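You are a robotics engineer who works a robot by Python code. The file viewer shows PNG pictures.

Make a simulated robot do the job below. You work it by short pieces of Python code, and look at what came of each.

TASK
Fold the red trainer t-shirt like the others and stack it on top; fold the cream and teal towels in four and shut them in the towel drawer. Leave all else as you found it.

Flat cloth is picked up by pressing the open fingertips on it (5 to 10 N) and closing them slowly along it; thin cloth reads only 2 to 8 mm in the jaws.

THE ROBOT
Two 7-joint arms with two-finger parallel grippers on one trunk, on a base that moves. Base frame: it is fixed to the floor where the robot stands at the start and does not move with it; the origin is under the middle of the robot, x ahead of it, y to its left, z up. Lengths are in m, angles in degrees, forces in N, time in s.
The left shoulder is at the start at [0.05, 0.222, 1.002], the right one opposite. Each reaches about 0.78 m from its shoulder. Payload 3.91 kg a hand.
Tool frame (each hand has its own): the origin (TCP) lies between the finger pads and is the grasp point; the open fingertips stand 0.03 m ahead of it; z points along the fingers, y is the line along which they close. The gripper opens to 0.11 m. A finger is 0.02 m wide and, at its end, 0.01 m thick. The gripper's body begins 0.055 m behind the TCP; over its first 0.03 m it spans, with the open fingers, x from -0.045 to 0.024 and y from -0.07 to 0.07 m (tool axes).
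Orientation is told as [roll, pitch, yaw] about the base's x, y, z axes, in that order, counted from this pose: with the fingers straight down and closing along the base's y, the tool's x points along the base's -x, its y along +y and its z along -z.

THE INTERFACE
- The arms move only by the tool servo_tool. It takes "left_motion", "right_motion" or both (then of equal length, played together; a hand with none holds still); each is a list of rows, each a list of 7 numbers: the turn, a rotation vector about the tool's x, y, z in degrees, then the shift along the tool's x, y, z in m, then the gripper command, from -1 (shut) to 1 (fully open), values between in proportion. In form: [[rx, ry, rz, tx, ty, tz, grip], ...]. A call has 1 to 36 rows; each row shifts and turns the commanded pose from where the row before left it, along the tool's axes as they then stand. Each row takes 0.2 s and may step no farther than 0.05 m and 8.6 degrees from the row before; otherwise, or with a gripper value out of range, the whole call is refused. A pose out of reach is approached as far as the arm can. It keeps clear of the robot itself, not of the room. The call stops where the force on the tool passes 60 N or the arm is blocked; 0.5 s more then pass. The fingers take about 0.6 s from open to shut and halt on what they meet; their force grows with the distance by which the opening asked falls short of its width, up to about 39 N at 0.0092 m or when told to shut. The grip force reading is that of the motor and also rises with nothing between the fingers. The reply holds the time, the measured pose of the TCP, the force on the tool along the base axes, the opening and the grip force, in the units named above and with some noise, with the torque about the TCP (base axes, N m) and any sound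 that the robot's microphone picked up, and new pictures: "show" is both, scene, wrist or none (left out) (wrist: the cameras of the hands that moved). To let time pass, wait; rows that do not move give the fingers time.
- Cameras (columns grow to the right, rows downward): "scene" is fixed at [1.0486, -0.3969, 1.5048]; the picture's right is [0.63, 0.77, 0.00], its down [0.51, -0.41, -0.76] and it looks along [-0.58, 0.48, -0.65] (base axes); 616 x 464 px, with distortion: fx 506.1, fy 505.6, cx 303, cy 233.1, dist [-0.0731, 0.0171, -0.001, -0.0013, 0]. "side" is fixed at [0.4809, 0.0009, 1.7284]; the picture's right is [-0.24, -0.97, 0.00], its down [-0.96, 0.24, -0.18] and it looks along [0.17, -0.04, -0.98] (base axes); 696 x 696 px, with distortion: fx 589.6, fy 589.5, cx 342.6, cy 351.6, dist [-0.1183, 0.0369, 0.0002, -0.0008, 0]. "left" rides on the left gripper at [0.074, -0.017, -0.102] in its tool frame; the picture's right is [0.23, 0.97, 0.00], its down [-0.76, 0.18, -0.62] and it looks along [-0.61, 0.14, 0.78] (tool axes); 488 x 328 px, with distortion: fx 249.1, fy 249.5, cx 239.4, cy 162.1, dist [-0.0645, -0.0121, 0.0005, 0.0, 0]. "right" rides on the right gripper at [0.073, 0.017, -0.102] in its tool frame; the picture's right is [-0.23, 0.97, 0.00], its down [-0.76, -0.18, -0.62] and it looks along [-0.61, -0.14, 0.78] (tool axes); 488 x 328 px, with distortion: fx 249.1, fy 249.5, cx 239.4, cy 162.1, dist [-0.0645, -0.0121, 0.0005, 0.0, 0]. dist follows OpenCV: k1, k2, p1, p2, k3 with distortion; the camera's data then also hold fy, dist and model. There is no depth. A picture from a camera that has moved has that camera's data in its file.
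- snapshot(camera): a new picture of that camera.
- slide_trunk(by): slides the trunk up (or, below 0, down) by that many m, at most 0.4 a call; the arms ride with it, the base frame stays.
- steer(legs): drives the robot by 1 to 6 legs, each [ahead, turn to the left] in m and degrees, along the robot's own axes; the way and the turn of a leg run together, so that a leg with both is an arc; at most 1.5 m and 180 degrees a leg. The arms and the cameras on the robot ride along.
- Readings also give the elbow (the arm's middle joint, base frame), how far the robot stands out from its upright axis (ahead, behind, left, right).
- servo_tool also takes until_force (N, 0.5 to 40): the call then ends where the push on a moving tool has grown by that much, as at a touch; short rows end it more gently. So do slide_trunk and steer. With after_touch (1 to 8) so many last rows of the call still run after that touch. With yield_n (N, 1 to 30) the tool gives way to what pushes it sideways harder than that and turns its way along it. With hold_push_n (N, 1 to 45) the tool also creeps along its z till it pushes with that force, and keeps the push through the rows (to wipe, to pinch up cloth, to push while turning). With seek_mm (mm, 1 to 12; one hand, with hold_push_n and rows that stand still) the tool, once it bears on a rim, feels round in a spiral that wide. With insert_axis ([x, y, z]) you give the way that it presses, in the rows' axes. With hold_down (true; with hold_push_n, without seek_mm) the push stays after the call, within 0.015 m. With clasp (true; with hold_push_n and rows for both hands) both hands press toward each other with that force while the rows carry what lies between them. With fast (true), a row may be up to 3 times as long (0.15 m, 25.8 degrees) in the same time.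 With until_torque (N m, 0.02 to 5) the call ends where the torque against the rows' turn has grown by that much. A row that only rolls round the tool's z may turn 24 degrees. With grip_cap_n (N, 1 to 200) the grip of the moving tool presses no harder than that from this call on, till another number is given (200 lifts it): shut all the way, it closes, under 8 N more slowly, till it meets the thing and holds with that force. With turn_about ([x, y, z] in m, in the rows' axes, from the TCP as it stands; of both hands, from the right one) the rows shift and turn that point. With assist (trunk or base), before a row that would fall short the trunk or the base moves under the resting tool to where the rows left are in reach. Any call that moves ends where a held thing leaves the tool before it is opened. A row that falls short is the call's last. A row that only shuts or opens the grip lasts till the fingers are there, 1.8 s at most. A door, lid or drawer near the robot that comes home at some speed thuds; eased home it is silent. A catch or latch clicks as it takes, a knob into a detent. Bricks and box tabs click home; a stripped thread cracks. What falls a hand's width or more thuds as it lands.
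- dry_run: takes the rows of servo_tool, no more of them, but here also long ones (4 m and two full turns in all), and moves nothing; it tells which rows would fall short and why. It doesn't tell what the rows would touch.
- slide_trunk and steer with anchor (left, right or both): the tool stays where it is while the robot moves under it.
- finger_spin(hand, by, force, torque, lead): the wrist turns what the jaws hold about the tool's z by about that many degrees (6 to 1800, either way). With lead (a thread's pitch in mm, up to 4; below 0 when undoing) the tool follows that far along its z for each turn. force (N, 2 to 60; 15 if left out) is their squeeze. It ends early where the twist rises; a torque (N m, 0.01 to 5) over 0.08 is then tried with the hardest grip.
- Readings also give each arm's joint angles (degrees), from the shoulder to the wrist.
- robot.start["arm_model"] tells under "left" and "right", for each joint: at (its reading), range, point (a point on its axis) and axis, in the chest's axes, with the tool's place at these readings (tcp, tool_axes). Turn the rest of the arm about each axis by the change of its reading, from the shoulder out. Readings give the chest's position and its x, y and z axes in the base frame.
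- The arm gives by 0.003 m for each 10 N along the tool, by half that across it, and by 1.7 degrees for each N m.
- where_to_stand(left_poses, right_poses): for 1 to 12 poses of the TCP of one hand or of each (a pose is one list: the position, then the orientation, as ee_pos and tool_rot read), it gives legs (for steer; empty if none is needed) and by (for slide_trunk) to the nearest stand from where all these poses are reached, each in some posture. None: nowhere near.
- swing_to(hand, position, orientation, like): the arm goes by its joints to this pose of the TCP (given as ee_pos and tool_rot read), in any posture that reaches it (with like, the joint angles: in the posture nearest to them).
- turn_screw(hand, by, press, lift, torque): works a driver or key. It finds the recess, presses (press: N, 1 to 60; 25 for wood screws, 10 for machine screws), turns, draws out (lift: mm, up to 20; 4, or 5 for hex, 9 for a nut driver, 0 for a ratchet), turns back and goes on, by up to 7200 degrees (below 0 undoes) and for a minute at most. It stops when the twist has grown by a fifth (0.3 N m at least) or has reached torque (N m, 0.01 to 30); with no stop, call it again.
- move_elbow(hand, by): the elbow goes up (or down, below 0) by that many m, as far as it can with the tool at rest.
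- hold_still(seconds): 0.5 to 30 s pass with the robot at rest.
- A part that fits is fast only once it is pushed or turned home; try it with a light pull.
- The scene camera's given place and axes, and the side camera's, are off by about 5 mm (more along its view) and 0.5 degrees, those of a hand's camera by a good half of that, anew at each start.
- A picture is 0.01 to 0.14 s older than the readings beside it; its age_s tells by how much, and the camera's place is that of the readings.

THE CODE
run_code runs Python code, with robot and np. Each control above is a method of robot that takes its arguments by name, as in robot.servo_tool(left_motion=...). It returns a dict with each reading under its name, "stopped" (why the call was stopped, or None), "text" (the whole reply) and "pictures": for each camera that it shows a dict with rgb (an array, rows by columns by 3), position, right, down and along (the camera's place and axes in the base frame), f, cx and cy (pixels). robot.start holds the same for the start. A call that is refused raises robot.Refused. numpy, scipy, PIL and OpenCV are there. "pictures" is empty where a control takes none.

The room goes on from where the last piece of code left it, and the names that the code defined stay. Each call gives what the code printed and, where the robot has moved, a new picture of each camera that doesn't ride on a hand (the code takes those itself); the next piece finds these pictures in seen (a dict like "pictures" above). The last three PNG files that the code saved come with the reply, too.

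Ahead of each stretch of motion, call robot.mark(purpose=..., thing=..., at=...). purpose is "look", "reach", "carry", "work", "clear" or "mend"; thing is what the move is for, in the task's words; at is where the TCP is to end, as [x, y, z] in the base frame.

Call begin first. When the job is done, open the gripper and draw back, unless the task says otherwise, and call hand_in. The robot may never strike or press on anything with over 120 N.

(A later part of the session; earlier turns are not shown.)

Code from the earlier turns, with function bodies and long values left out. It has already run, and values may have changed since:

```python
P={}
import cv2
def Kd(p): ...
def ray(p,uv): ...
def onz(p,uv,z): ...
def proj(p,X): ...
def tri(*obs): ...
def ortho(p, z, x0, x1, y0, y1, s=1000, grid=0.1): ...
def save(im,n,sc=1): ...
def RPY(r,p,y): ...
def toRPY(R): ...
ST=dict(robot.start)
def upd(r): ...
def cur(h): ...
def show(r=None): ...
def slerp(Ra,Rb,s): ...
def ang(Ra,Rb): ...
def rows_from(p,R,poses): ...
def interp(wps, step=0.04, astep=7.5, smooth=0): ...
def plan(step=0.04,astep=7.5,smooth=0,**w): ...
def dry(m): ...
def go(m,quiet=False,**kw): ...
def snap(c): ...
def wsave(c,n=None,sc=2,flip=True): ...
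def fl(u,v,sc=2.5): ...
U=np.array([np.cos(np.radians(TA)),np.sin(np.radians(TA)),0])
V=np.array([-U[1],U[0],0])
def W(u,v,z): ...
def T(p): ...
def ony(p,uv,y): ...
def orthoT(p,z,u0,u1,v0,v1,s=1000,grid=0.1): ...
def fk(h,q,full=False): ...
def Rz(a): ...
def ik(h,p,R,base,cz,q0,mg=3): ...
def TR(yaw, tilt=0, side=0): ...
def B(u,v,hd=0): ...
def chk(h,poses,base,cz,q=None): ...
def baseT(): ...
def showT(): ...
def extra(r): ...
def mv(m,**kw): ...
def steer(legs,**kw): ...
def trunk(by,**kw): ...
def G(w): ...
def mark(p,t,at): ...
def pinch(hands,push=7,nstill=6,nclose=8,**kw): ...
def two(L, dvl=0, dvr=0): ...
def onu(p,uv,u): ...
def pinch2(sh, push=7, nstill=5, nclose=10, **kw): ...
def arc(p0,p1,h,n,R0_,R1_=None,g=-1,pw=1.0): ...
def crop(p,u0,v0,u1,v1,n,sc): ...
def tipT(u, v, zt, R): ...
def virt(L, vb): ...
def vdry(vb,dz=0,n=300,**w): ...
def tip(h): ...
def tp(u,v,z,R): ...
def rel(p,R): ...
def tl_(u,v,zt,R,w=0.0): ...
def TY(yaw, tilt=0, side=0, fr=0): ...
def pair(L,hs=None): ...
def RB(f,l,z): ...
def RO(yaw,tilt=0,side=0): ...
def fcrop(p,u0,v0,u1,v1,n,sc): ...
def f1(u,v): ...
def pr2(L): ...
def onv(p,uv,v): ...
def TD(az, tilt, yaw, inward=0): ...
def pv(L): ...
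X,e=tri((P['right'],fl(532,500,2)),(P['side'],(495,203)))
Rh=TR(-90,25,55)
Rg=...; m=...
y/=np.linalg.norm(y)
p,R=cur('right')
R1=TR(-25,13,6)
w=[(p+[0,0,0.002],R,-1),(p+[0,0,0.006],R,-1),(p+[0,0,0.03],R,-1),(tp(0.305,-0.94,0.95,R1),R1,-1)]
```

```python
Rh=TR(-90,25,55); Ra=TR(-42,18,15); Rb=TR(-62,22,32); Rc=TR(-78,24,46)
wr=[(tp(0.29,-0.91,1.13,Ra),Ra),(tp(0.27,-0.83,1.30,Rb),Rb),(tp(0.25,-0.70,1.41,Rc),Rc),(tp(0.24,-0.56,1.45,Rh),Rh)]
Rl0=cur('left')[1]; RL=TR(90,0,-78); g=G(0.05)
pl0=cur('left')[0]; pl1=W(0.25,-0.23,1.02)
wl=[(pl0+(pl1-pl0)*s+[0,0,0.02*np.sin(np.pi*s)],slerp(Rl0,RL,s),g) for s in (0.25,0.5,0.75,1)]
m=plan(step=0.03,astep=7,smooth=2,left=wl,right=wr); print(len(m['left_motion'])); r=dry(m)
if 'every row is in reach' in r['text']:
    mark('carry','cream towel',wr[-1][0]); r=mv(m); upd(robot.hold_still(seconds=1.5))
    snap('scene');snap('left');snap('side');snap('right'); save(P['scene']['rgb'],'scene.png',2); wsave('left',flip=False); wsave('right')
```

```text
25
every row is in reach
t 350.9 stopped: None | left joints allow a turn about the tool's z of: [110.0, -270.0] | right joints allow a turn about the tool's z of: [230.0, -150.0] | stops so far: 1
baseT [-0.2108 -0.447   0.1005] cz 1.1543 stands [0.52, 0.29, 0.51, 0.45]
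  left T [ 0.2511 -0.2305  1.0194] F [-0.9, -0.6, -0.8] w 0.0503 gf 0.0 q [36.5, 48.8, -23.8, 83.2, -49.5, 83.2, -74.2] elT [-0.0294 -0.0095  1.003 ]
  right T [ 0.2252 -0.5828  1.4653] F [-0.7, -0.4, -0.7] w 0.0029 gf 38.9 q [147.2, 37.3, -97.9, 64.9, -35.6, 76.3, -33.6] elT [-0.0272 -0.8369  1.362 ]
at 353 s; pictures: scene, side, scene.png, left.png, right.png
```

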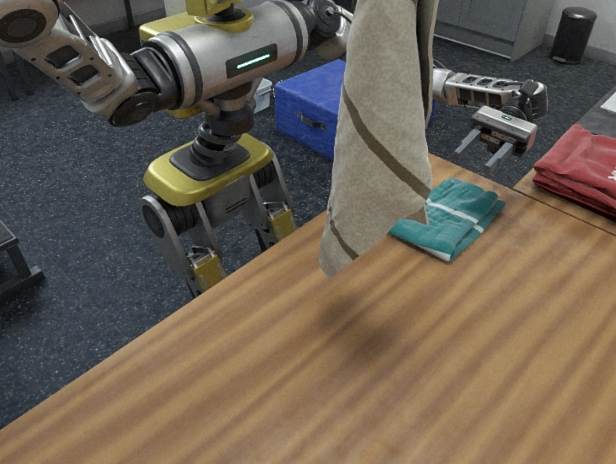

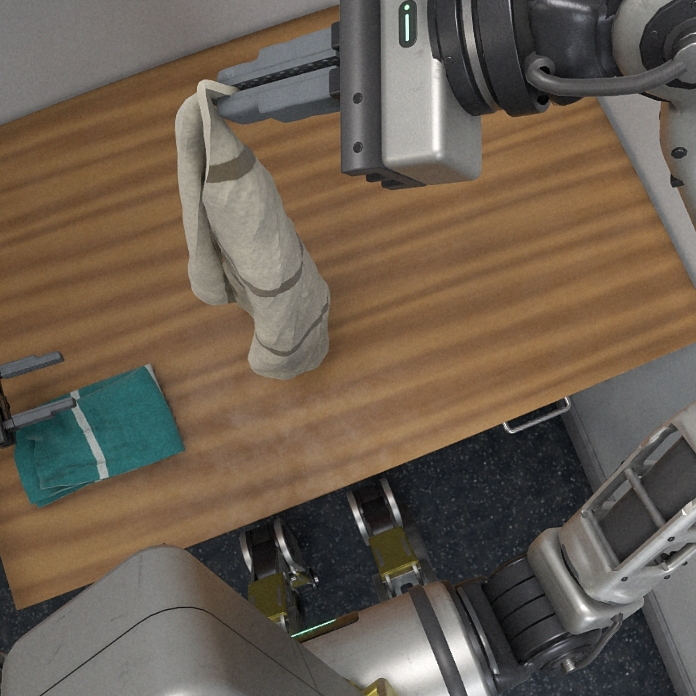

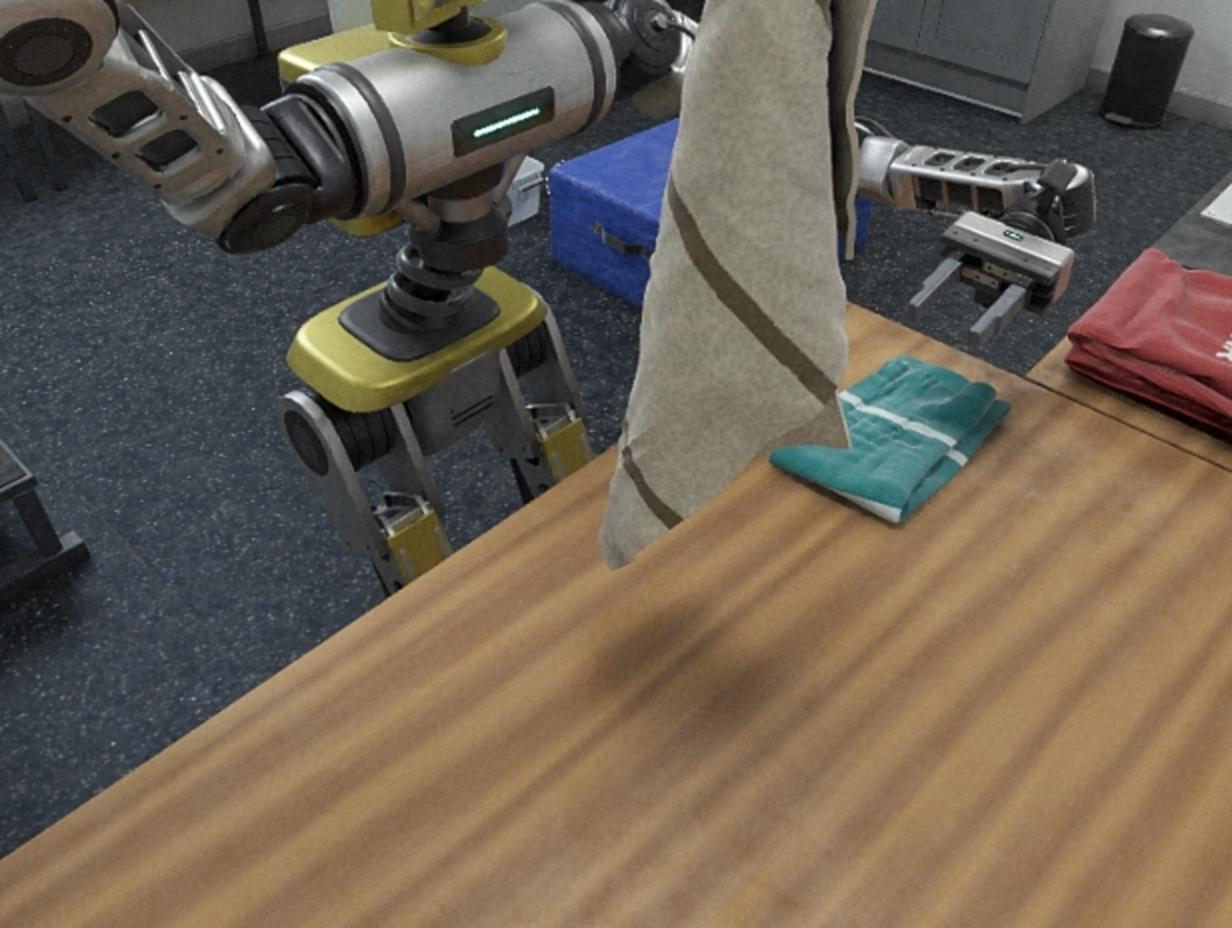

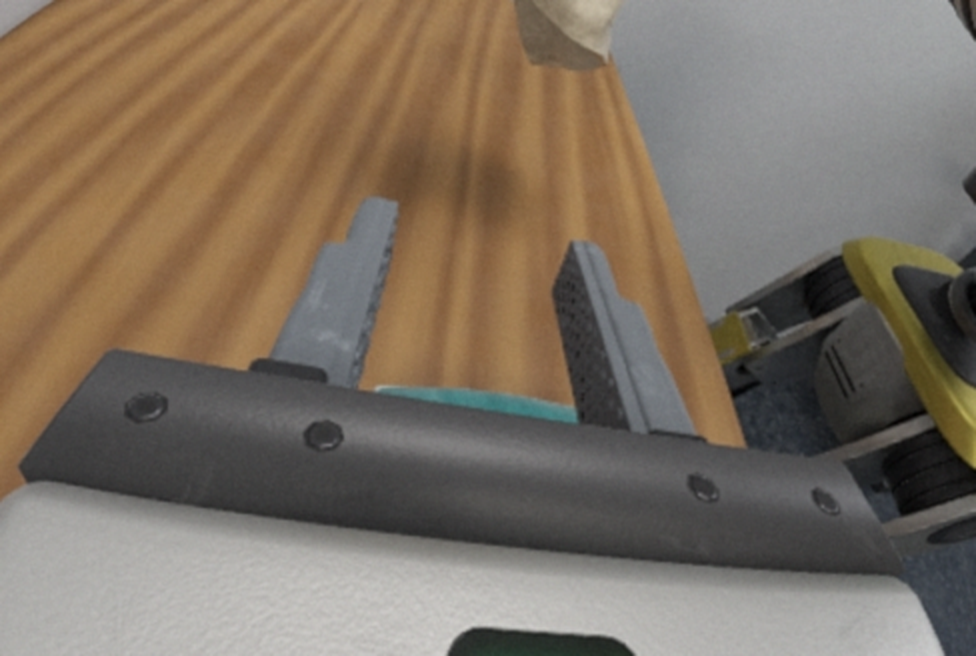

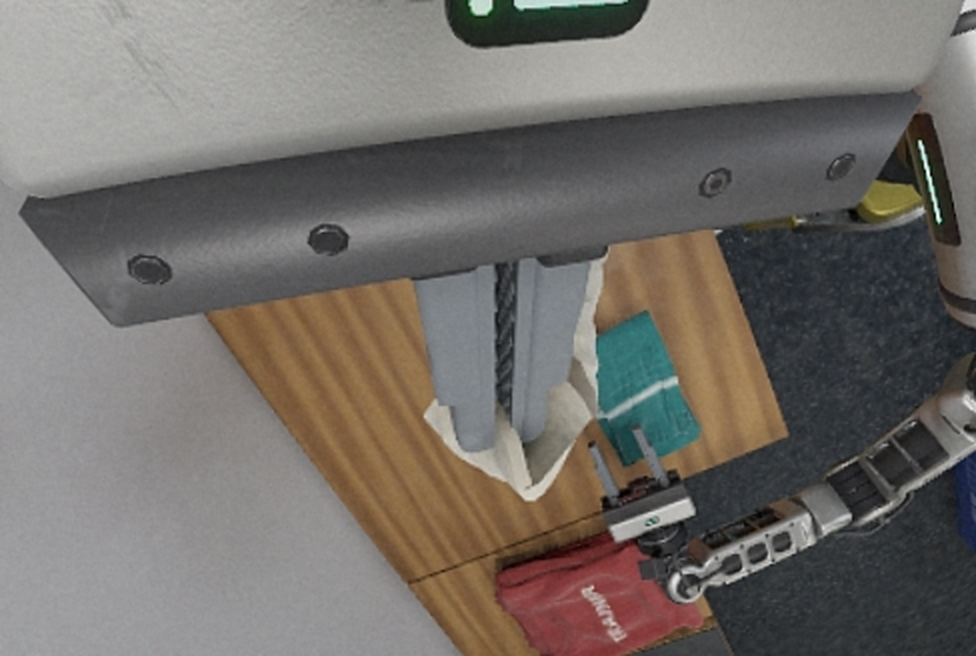

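```python
snap('scene');snap('left');snap('side')
crop(P['side'],160,60,350,400,'d.png',3); crop(P['left'],220,0,350,60,'c.png',7); crop(P['scene'],300,90,450,300,'e.png',5)
for z in (0.9,0.95,1.0): print(z,[T(onz(P['side'],uv,z)) for uv in [(250,355),(285,378),(328,340)]])
print('C2',*[T(x) if i==0 else x for i,x in enumerate(tri((P['scene'],(425,129)),(P['side'],(228,302))))])
print('C4',*[T(x) if i==0 else x for i,x in enumerate(tri((P['scene'],(306+22,284-8)),(P['left'],(295,35))))])
```

```text
0.9 [array([ 0.2257, -0.4782,  0.9   ]), array([ 0.1767, -0.5137,  0.9   ]), array([ 0.2062, -0.5901,  0.9   ])]
0.95 [array([ 0.2148, -0.4826,  0.95  ]), array([ 0.1687, -0.516 ,  0.95  ]), array([ 0.1965, -0.5877,  0.95  ])]
1.0 [array([ 0.2039, -0.487 ,  1.    ]), array([ 0.1608, -0.5182,  1.    ]), array([ 0.1867, -0.5853,  1.    ])]
C2 [ 0.2468 -0.4836  1.1639] [0.0241, 0.0241]
C4 [ 0.1763 -0.5776  0.9392] [0.0265, 0.0265]
at 358 s; pictures: d.png, c.png, e.png
```

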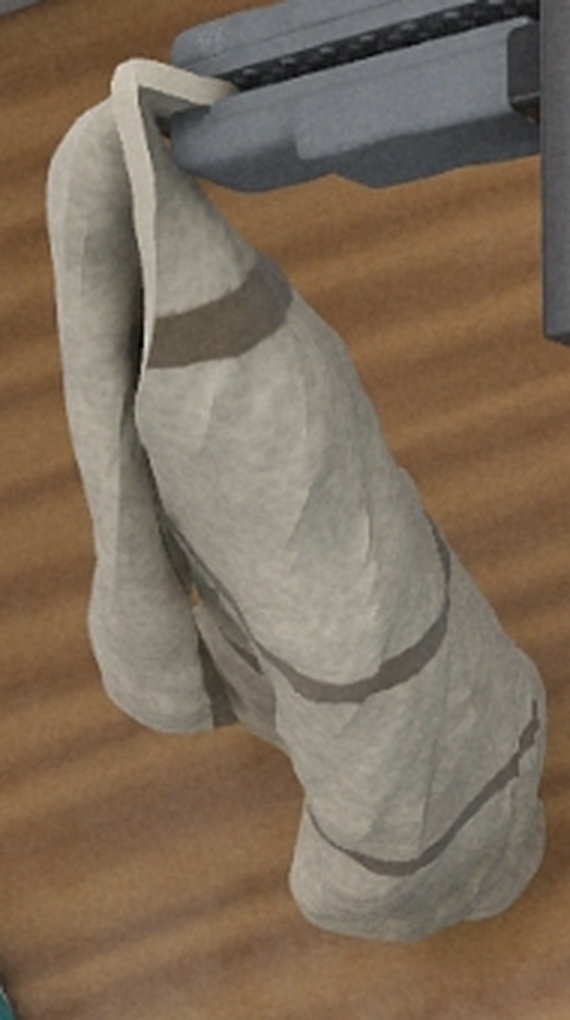

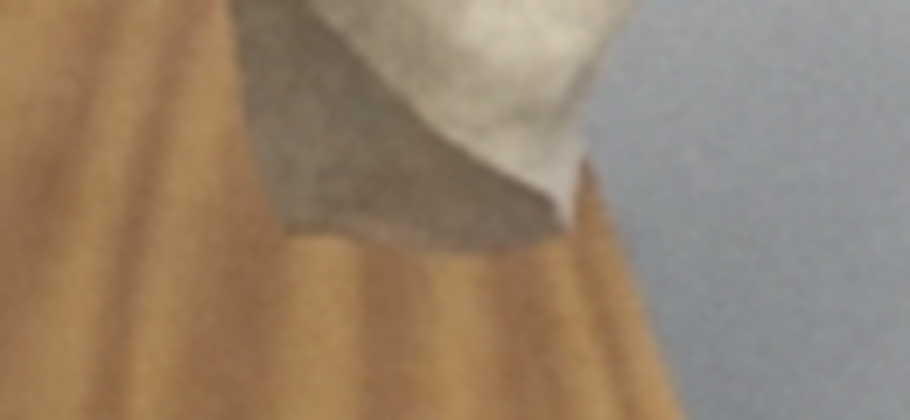

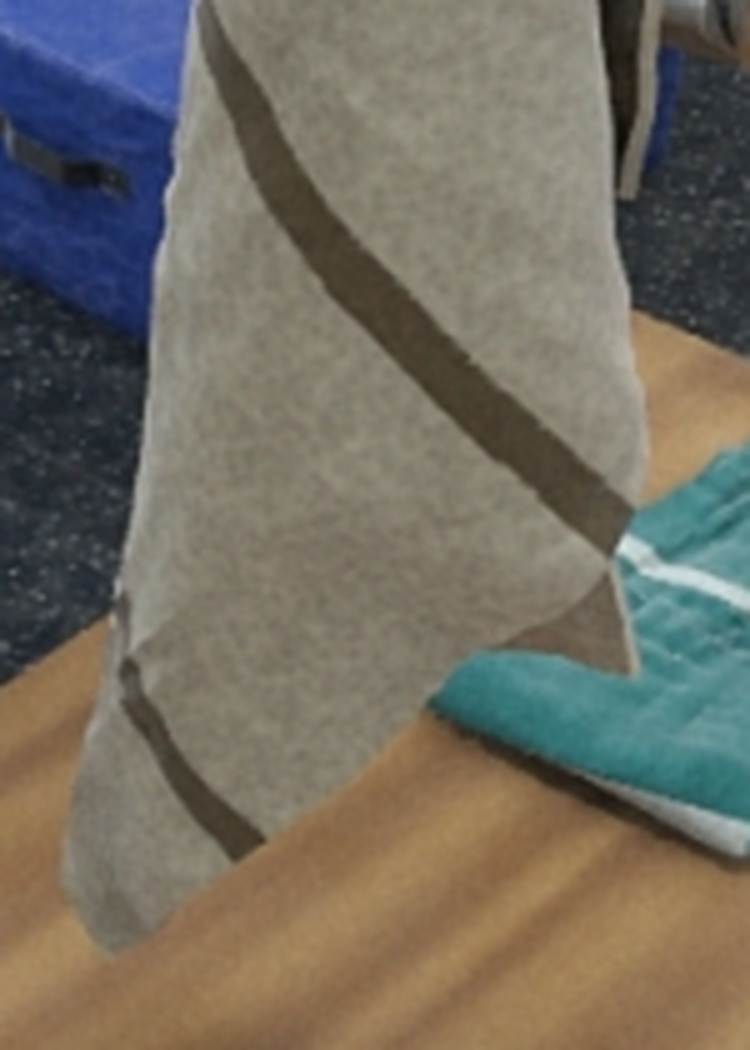

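```python
for z in (0.96,0.98,1.0,1.02): print(T(onz(P['scene'],(427,225),z)))
RL=Rz(-5)@TR(90,0,-90)
mark('reach','cream towel',W(0.25,-0.5,1.01))
r=mv(plan(step=0.035,left=[(W(0.27,-0.35,1.03),RL,G(0.05))]))
snap('scene');snap('left');snap('side'); wsave('left',flip=False); crop(P['scene'],300,90,450,300,'e.png',5)
```

```text
[ 0.2622 -0.4001  0.96  ]
[ 0.2731 -0.4226  0.98  ]
[ 0.2841 -0.4452  1.    ]
[ 0.295  -0.4678  1.02  ]
t 359.1 stopped: None | left joints allow a turn about the tool's z of: [100.0, -300.0] | stops so far: 1
baseT [-0.2108 -0.447   0.1005] cz 1.1543 stands [0.55, 0.29, 0.44, 0.45]
  left T [ 0.2703 -0.3507  1.0311] F [0.0, 0.9, -0.8] w 0.0503 gf 0.1 q [40.3, 31.8, -28.9, 81.0, -50.5, 75.6, -74.1] elT [ 0.0164 -0.0796  0.969 ]
  right T [ 0.225  -0.5827  1.4653] F [-0.4, -0.6, 0.3] w 0.0029 gf 39.2 q [147.2, 37.3, -97.9, 64.9, -35.6, 76.4, -33.7] elT [-0.0272 -0.8369  1.362 ]
at 360 s; pictures: scene, side, left.png, e.png
```

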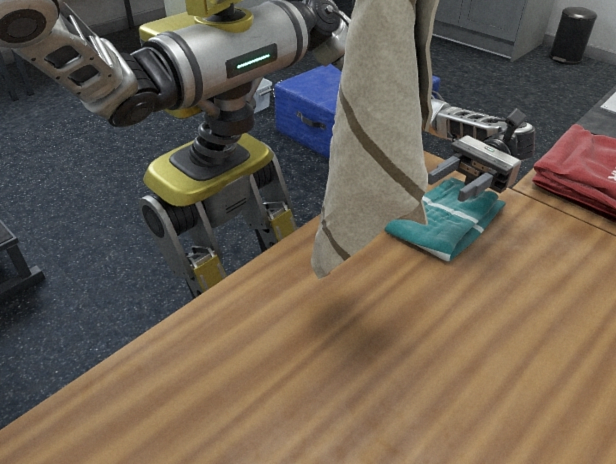

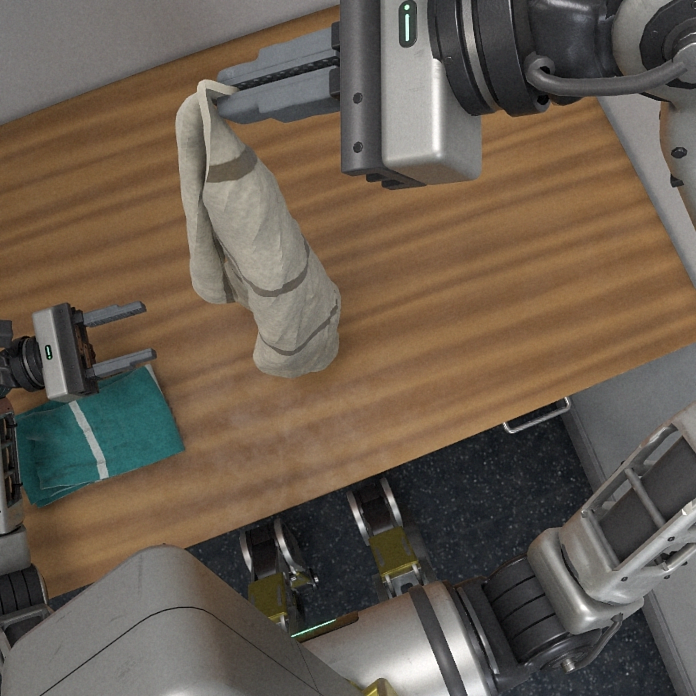

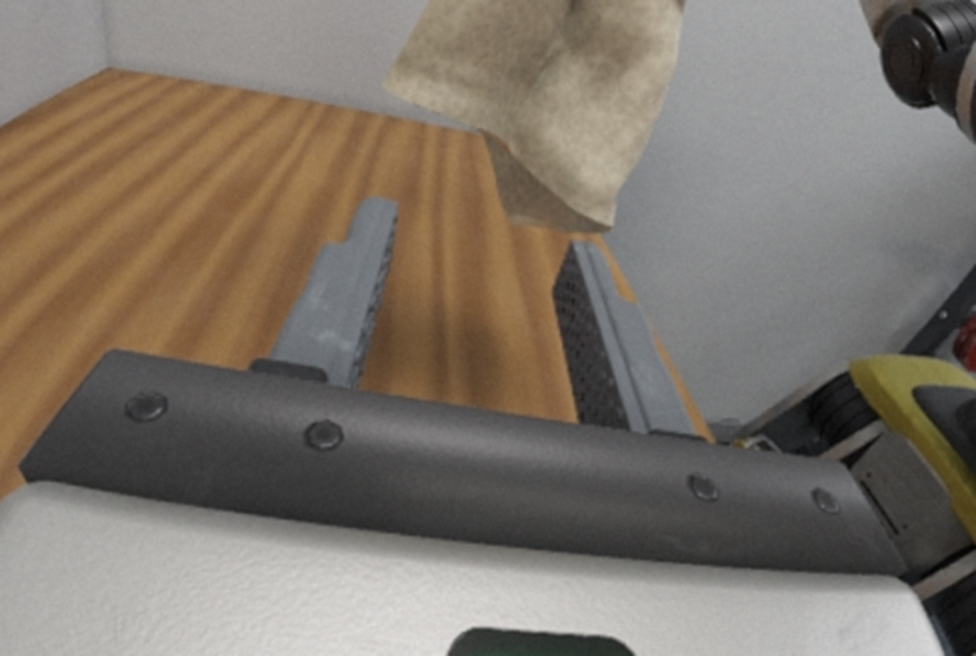

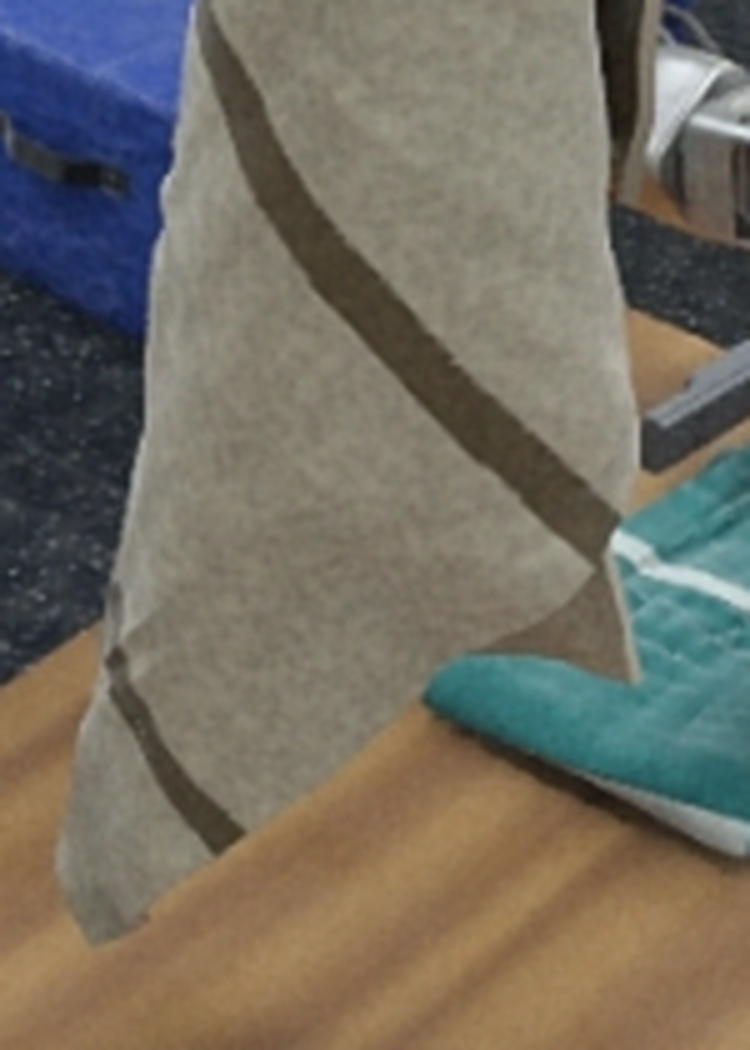

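```python
X,e=tri((P['scene'],(300+637/5,90+680/5)),(P['left'],(384/2,87/2))); print('C3',T(X),e)
X2,e=tri((P['scene'],(300+530/5,90+652/5)),(P['left'],(450/2,118/2))); print('m',T(X2),e); d=T(X)-T(X2); print(np.degrees(np.arctan2(d[1],d[0])))
Rn=TR(-25,25,52)
m=plan(step=0.02,astep=6,right=[(tp(0.24,-0.56,1.45,Rn),Rn)]); r=dry(m)
if 'every row is in reach' in r['text']:
    mark('work','cream towel',tp(0.24,-0.56,1.45,Rn)); r=mv(m); upd(robot.hold_still(seconds=1.5))
    snap('scene');snap('left');snap('side'); wsave('left',flip=False); crop(P['scene'],280,60,480,300,'e.png',4)
```

```text
C3 [ 0.3064 -0.4924  1.0409] [0.0015, 0.0015]
m [ 0.273  -0.4946  1.0328] [0.0005, 0.0005]
3.7343466591772083
every row is in reach
t 362.6 stopped: None | right joints allow a turn about the tool's z of: [290.0, -80.0] | stops so far: 1
baseT [-0.2108 -0.447   0.1005] cz 1.1543 stands [0.55, 0.29, 0.44, 0.44]
  left T [ 0.2701 -0.3505  1.0308] F [-0.2, 1.6, -1.3] w 0.0503 gf 0.1 q [40.2, 31.8, -28.9, 80.9, -50.5, 75.7, -74.2] elT [ 0.0164 -0.0796  0.969 ]
  right T [ 0.2279 -0.5813  1.4662] F [-0.5, 0.6, -1.6] w 0.0029 gf 39.1 q [141.1, 35.3, -85.6, 62.2, -46.3, 82.5, -95.2] elT [-0.006  -0.8284  1.353 ]
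at 365 s; pictures: scene, side, left.png, e.png
```

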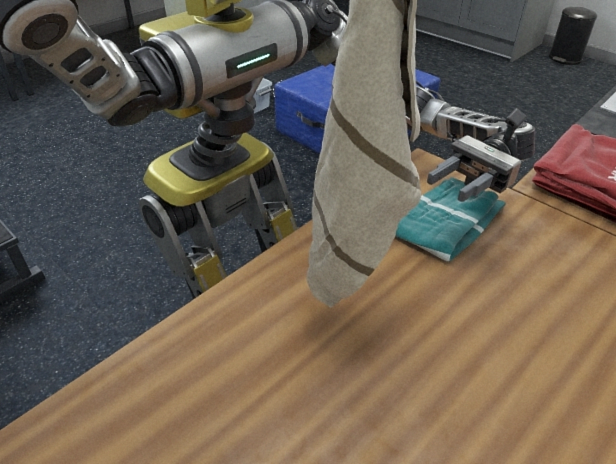

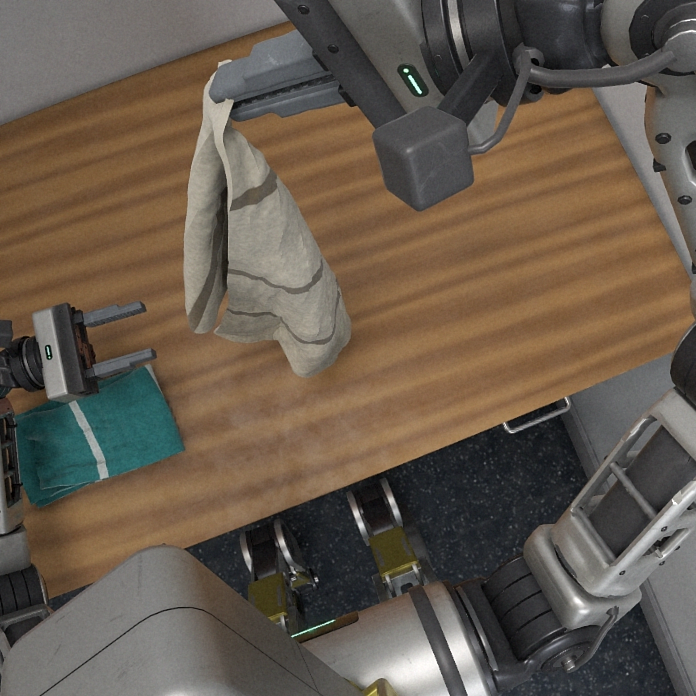

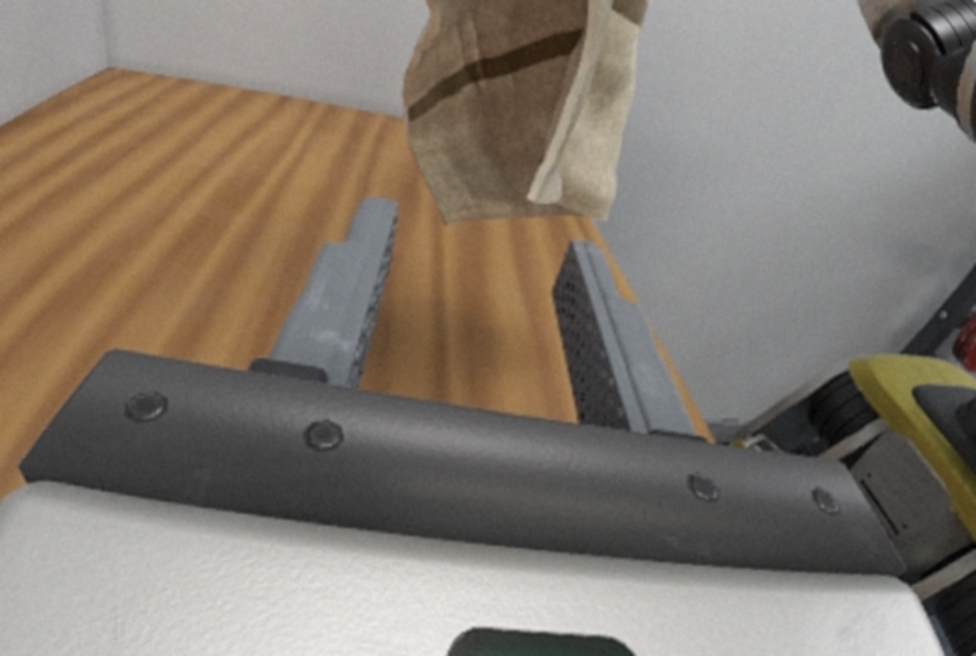

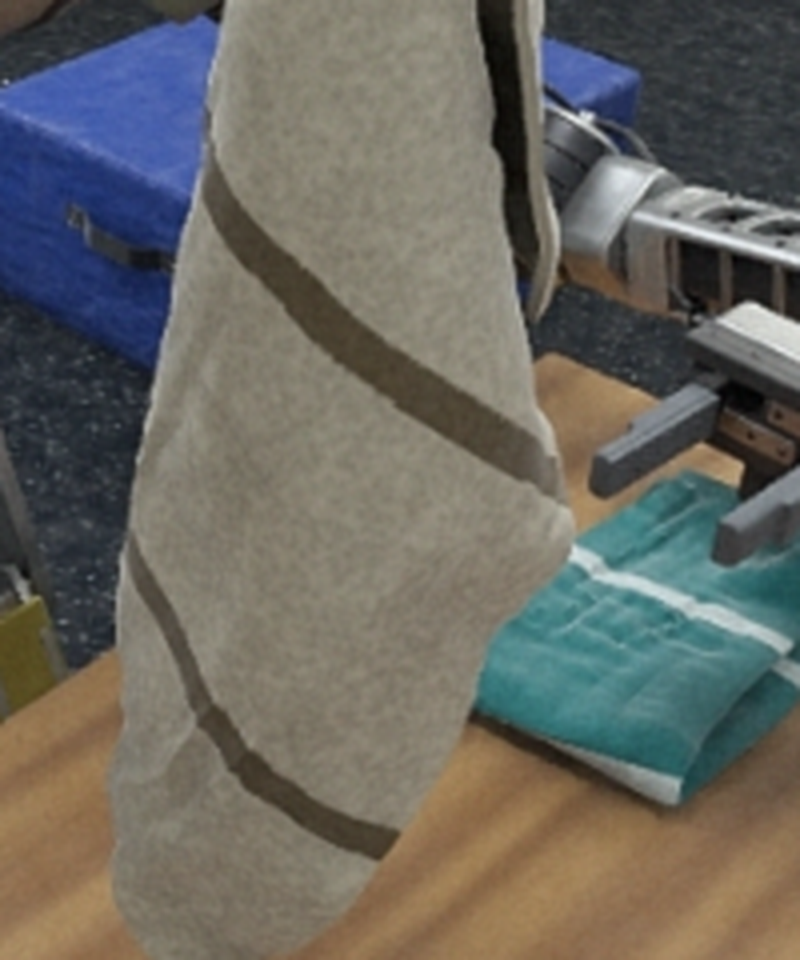

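```python
ims=[];obs=[]
for i in range(4):
    a=snap('left'); b=snap('side'); obs.append((a,b))
    A=cv2.resize(a['rgb'][20:130,220:330],(440,440),interpolation=cv2.INTER_CUBIC); Bi=cv2.resize(b['rgb'][270:380,175:285],(440,440),interpolation=cv2.INTER_CUBIC)
    ims.append(np.vstack([A,Bi]))
save(np.hstack(ims),'c.png')
```

```text
at 369 s; pictures: c.png
```

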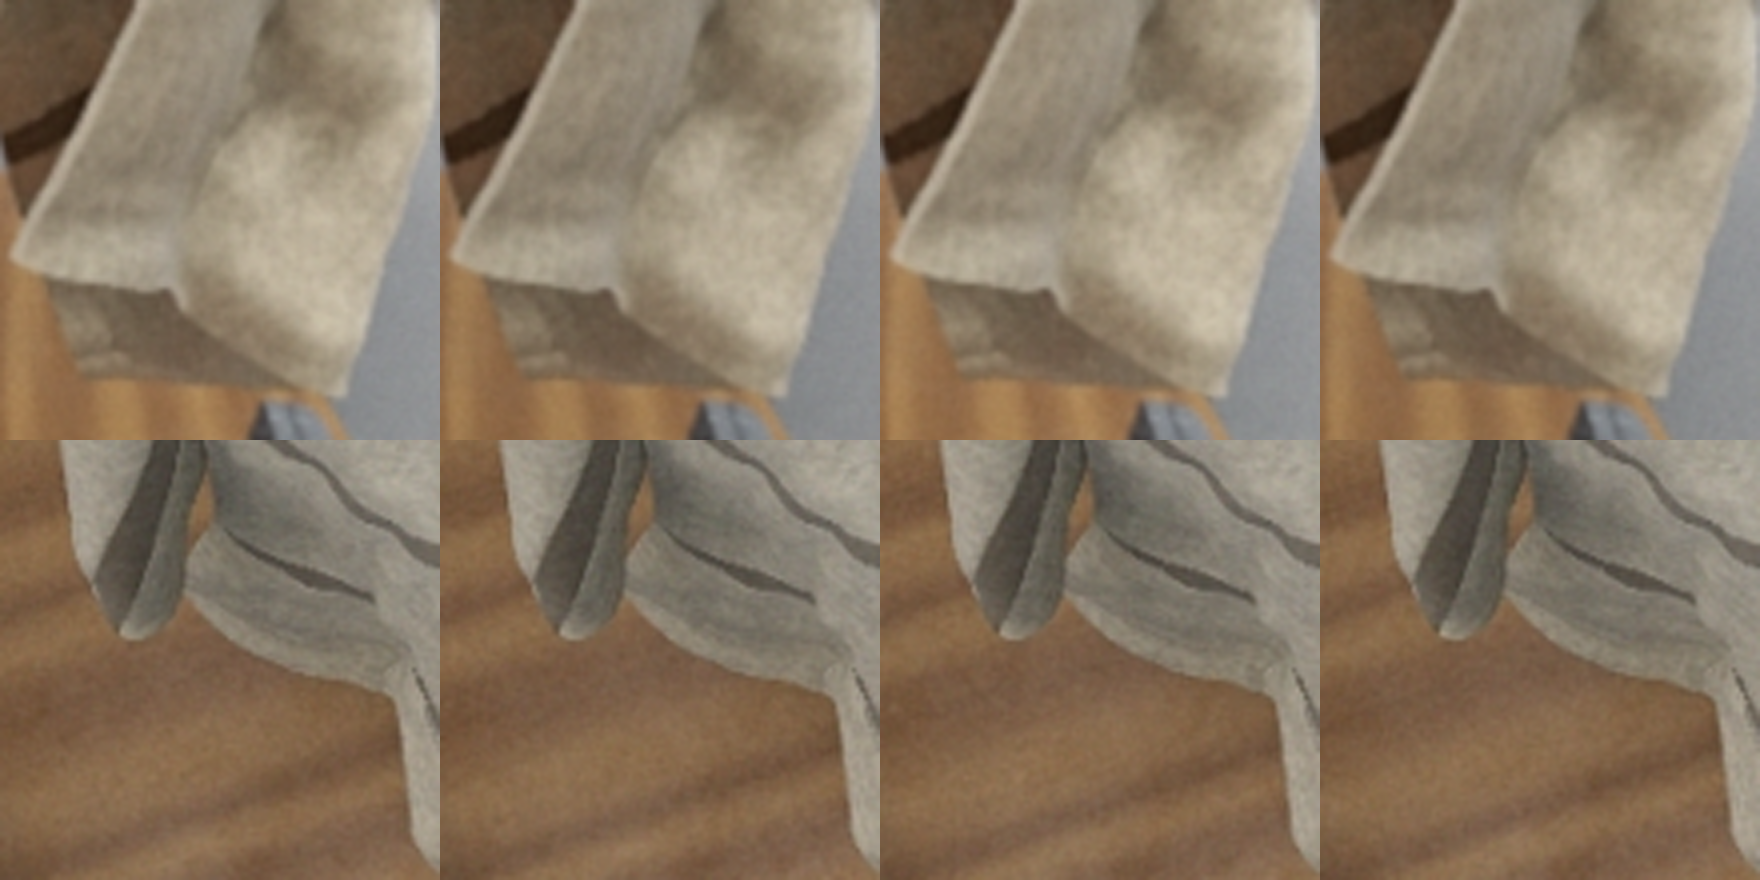

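```python
ims=[];obs=[]
for i in range(5):
    upd(robot.hold_still(seconds=0.5))
    a=snap('left'); b=snap('side'); obs.append((a,b))
    A=cv2.resize(a['rgb'][20:130,200:310],(330,330),interpolation=cv2.INTER_CUBIC); Bi=cv2.resize(b['rgb'][270:380,175:285],(330,330),interpolation=cv2.INTER_CUBIC)
    ims.append(np.vstack([A,Bi])); print(ST['time'])
save(np.hstack(ims),'c.png')
```

```text
369.1
370.1
370.6
371.5
372.1
at 373 s; pictures: scene, side, c.png
```

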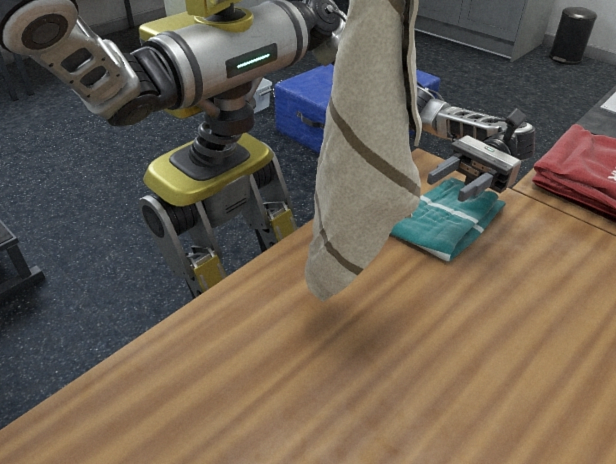

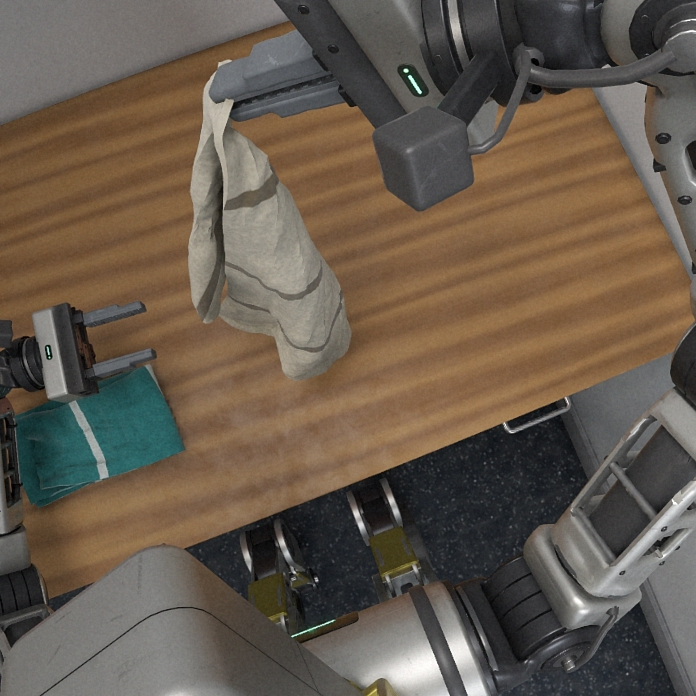

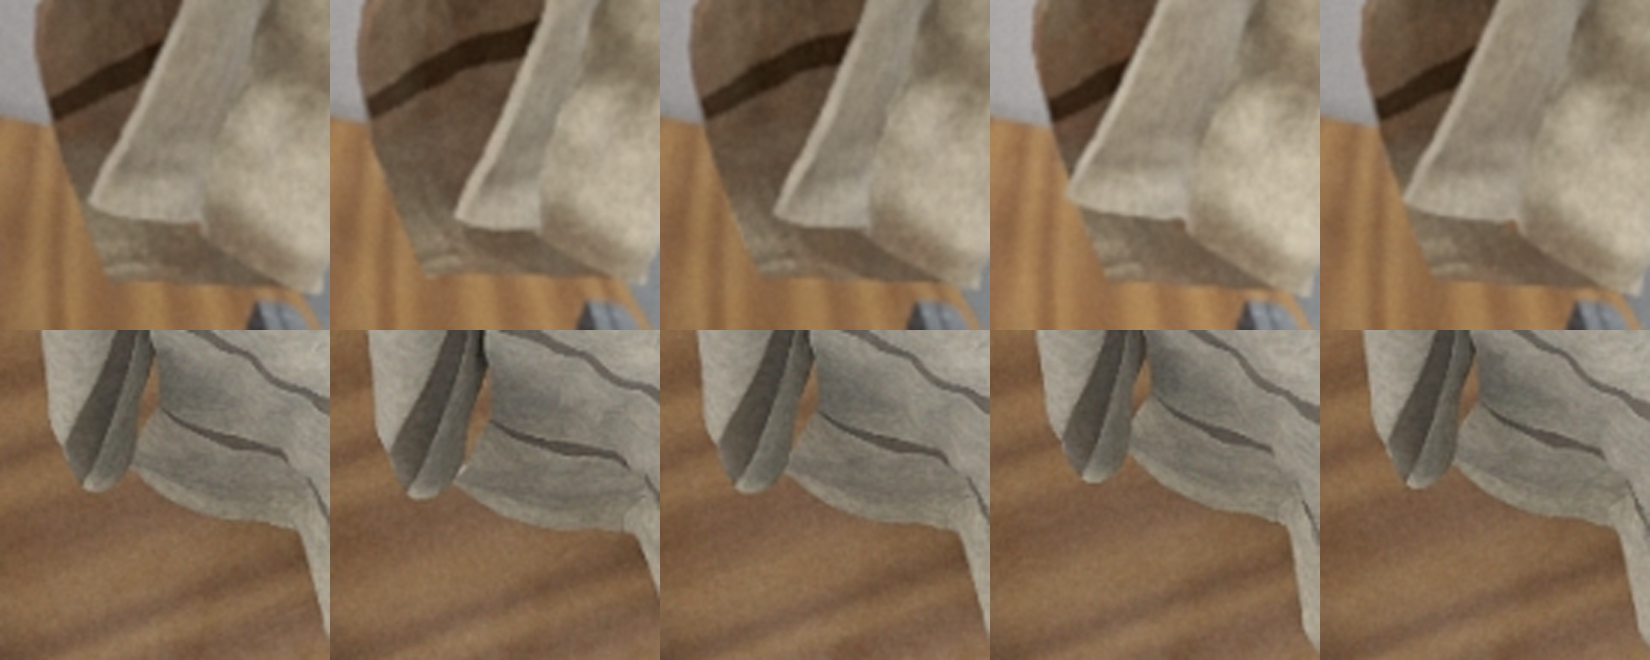

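```python
Lc=[(90,205),(455-330,218),(775-660,215),(1068-990,197),(1405-1320,202)]
Sc=[(132,468),(455-330,482),(788-660,475),(1130-990,447),(1453-1320,460)]
Lm=[(200,222),(540-330,228),(868-660,228),(1185-990,217),(1515-1320,220)]
Sm=[(290,527),(622-330,532),(950-660,530),(1280-990,520),(1612-1320,525)]
cs=[]
for (a,b),l,s,lm,sm in zip(obs,Lc,Sc,Lm,Sm):
    X,e=tri((a,(200+l[0]/3,20+l[1]/3)),(b,(175+s[0]/3,270+(s[1]-330)/3)))
    Y,e2=tri((a,(200+lm[0]/3,20+lm[1]/3)),(b,(175+sm[0]/3,270+(sm[1]-330)/3))); d=T(X)-T(Y); cs.append(X)
    print(T(X),e,T(Y),e2,np.degrees(np.arctan2(d[1],d[0])))
C3=np.mean(cs,0); print(T(C3), np.linalg.norm(C3-tip('right')))
for yaw in (-35,-25,-15):
    R=Rz(yaw)@TR(90,0,-88); g=C3+[0,0,0.012]
    r=robot.dry_run(**plan(left=[(g-0.08*R[:,2],R),(g+0.005*R[:,2],R)])); print(yaw,r['text'][:150])
```

```text
[ 0.2634 -0.4686  1.0145] [0.0019, 0.0019] [ 0.2164 -0.5201  0.9966] [0.0019, 0.0019] 47.63170913934941
[ 0.2555 -0.4635  1.0156] [0.0009, 0.0009] [ 0.2132 -0.5196  0.9956] [0.0031, 0.0031] 52.9870677892148
[ 0.2582 -0.4656  1.015 ] [0.0008, 0.0008] [ 0.2142 -0.5191  0.9957] [0.0032, 0.0032] 50.570675043939936
[ 0.2687 -0.4743  1.0147] [0.0, 0.0] [ 0.2188 -0.5211  0.9979] [0.002, 0.002] 43.20452418618197
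[ 0.2656 -0.47    1.0149] [0.0012, 0.0012] [ 0.2176 -0.5214  0.9963] [0.0013, 0.0013] 46.94160197287505
[ 0.2623 -0.4684  1.015 ] 0.4448014696541267
-35 left hand would fall short: row 5 (row 5: joint 6 at its end (1 is at the shoulder); short by 0.005 m and 2.0 degrees; another posture of the arm reac
-25 every row is in reach
-15 every row is in reach
at 373 s; pictures: scene, side
```

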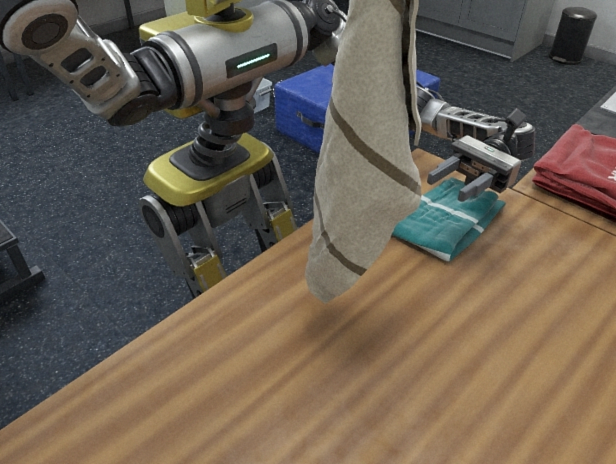

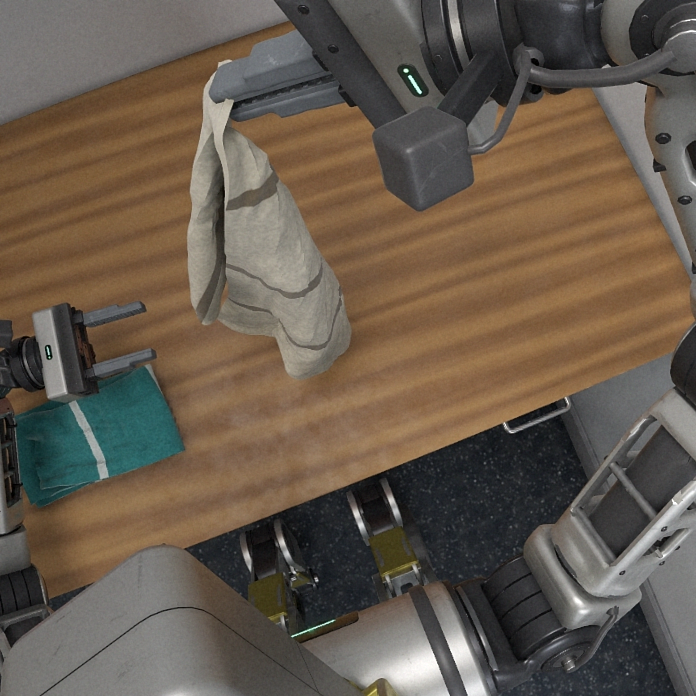

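```python
R=Rz(-30)@TR(90,0,-88); g=C3+[0,0,0.011]
w=[(g-0.085*R[:,2],R,G(0.055)),(g-0.04*R[:,2],R,G(0.055)),(g,R,G(0.05)),(g,R,G(0.03)),(g,R,G(0.015)),(g,R,-1),(g,R,-1)]
m=plan(step=0.025,astep=6,left=w); r=dry(m)
if 'every row is in reach' in r['text']:
    mark('reach','cream towel',g); r=mv(m)
    snap('scene');snap('left');snap('side'); wsave('left',flip=False); crop(P['scene'],370,150,490,260,'e.png',7);crop(P['side'],150,250,300,380,'d.png',6)
```

```text
every row is in reach
t 376.3 stopped: None | left joints allow a turn about the tool's z of: [90.0, -280.0] | stops so far: 1
baseT [-0.2108 -0.447   0.1005] cz 1.1548 stands [0.62, 0.29, 0.33, 0.44]
  left T [ 0.2618 -0.4681  1.0257] F [0.0, 0.2, -1.3] w 0.0029 gf 38.9 q [56.8, 9.5, -40.7, 53.8, -53.0, 94.9, -81.9] elT [ 0.0912 -0.1926  1.006 ]
  right T [ 0.2276 -0.5815  1.4669] F [0.2, -0.2, -0.6] w 0.0029 gf 38.6 q [142.2, 35.3, -88.0, 61.8, -44.2, 82.1, -96.2] elT [-0.009  -0.8281  1.356 ]
at 377 s; pictures: scene, side, left.png, e.png, d.png
```

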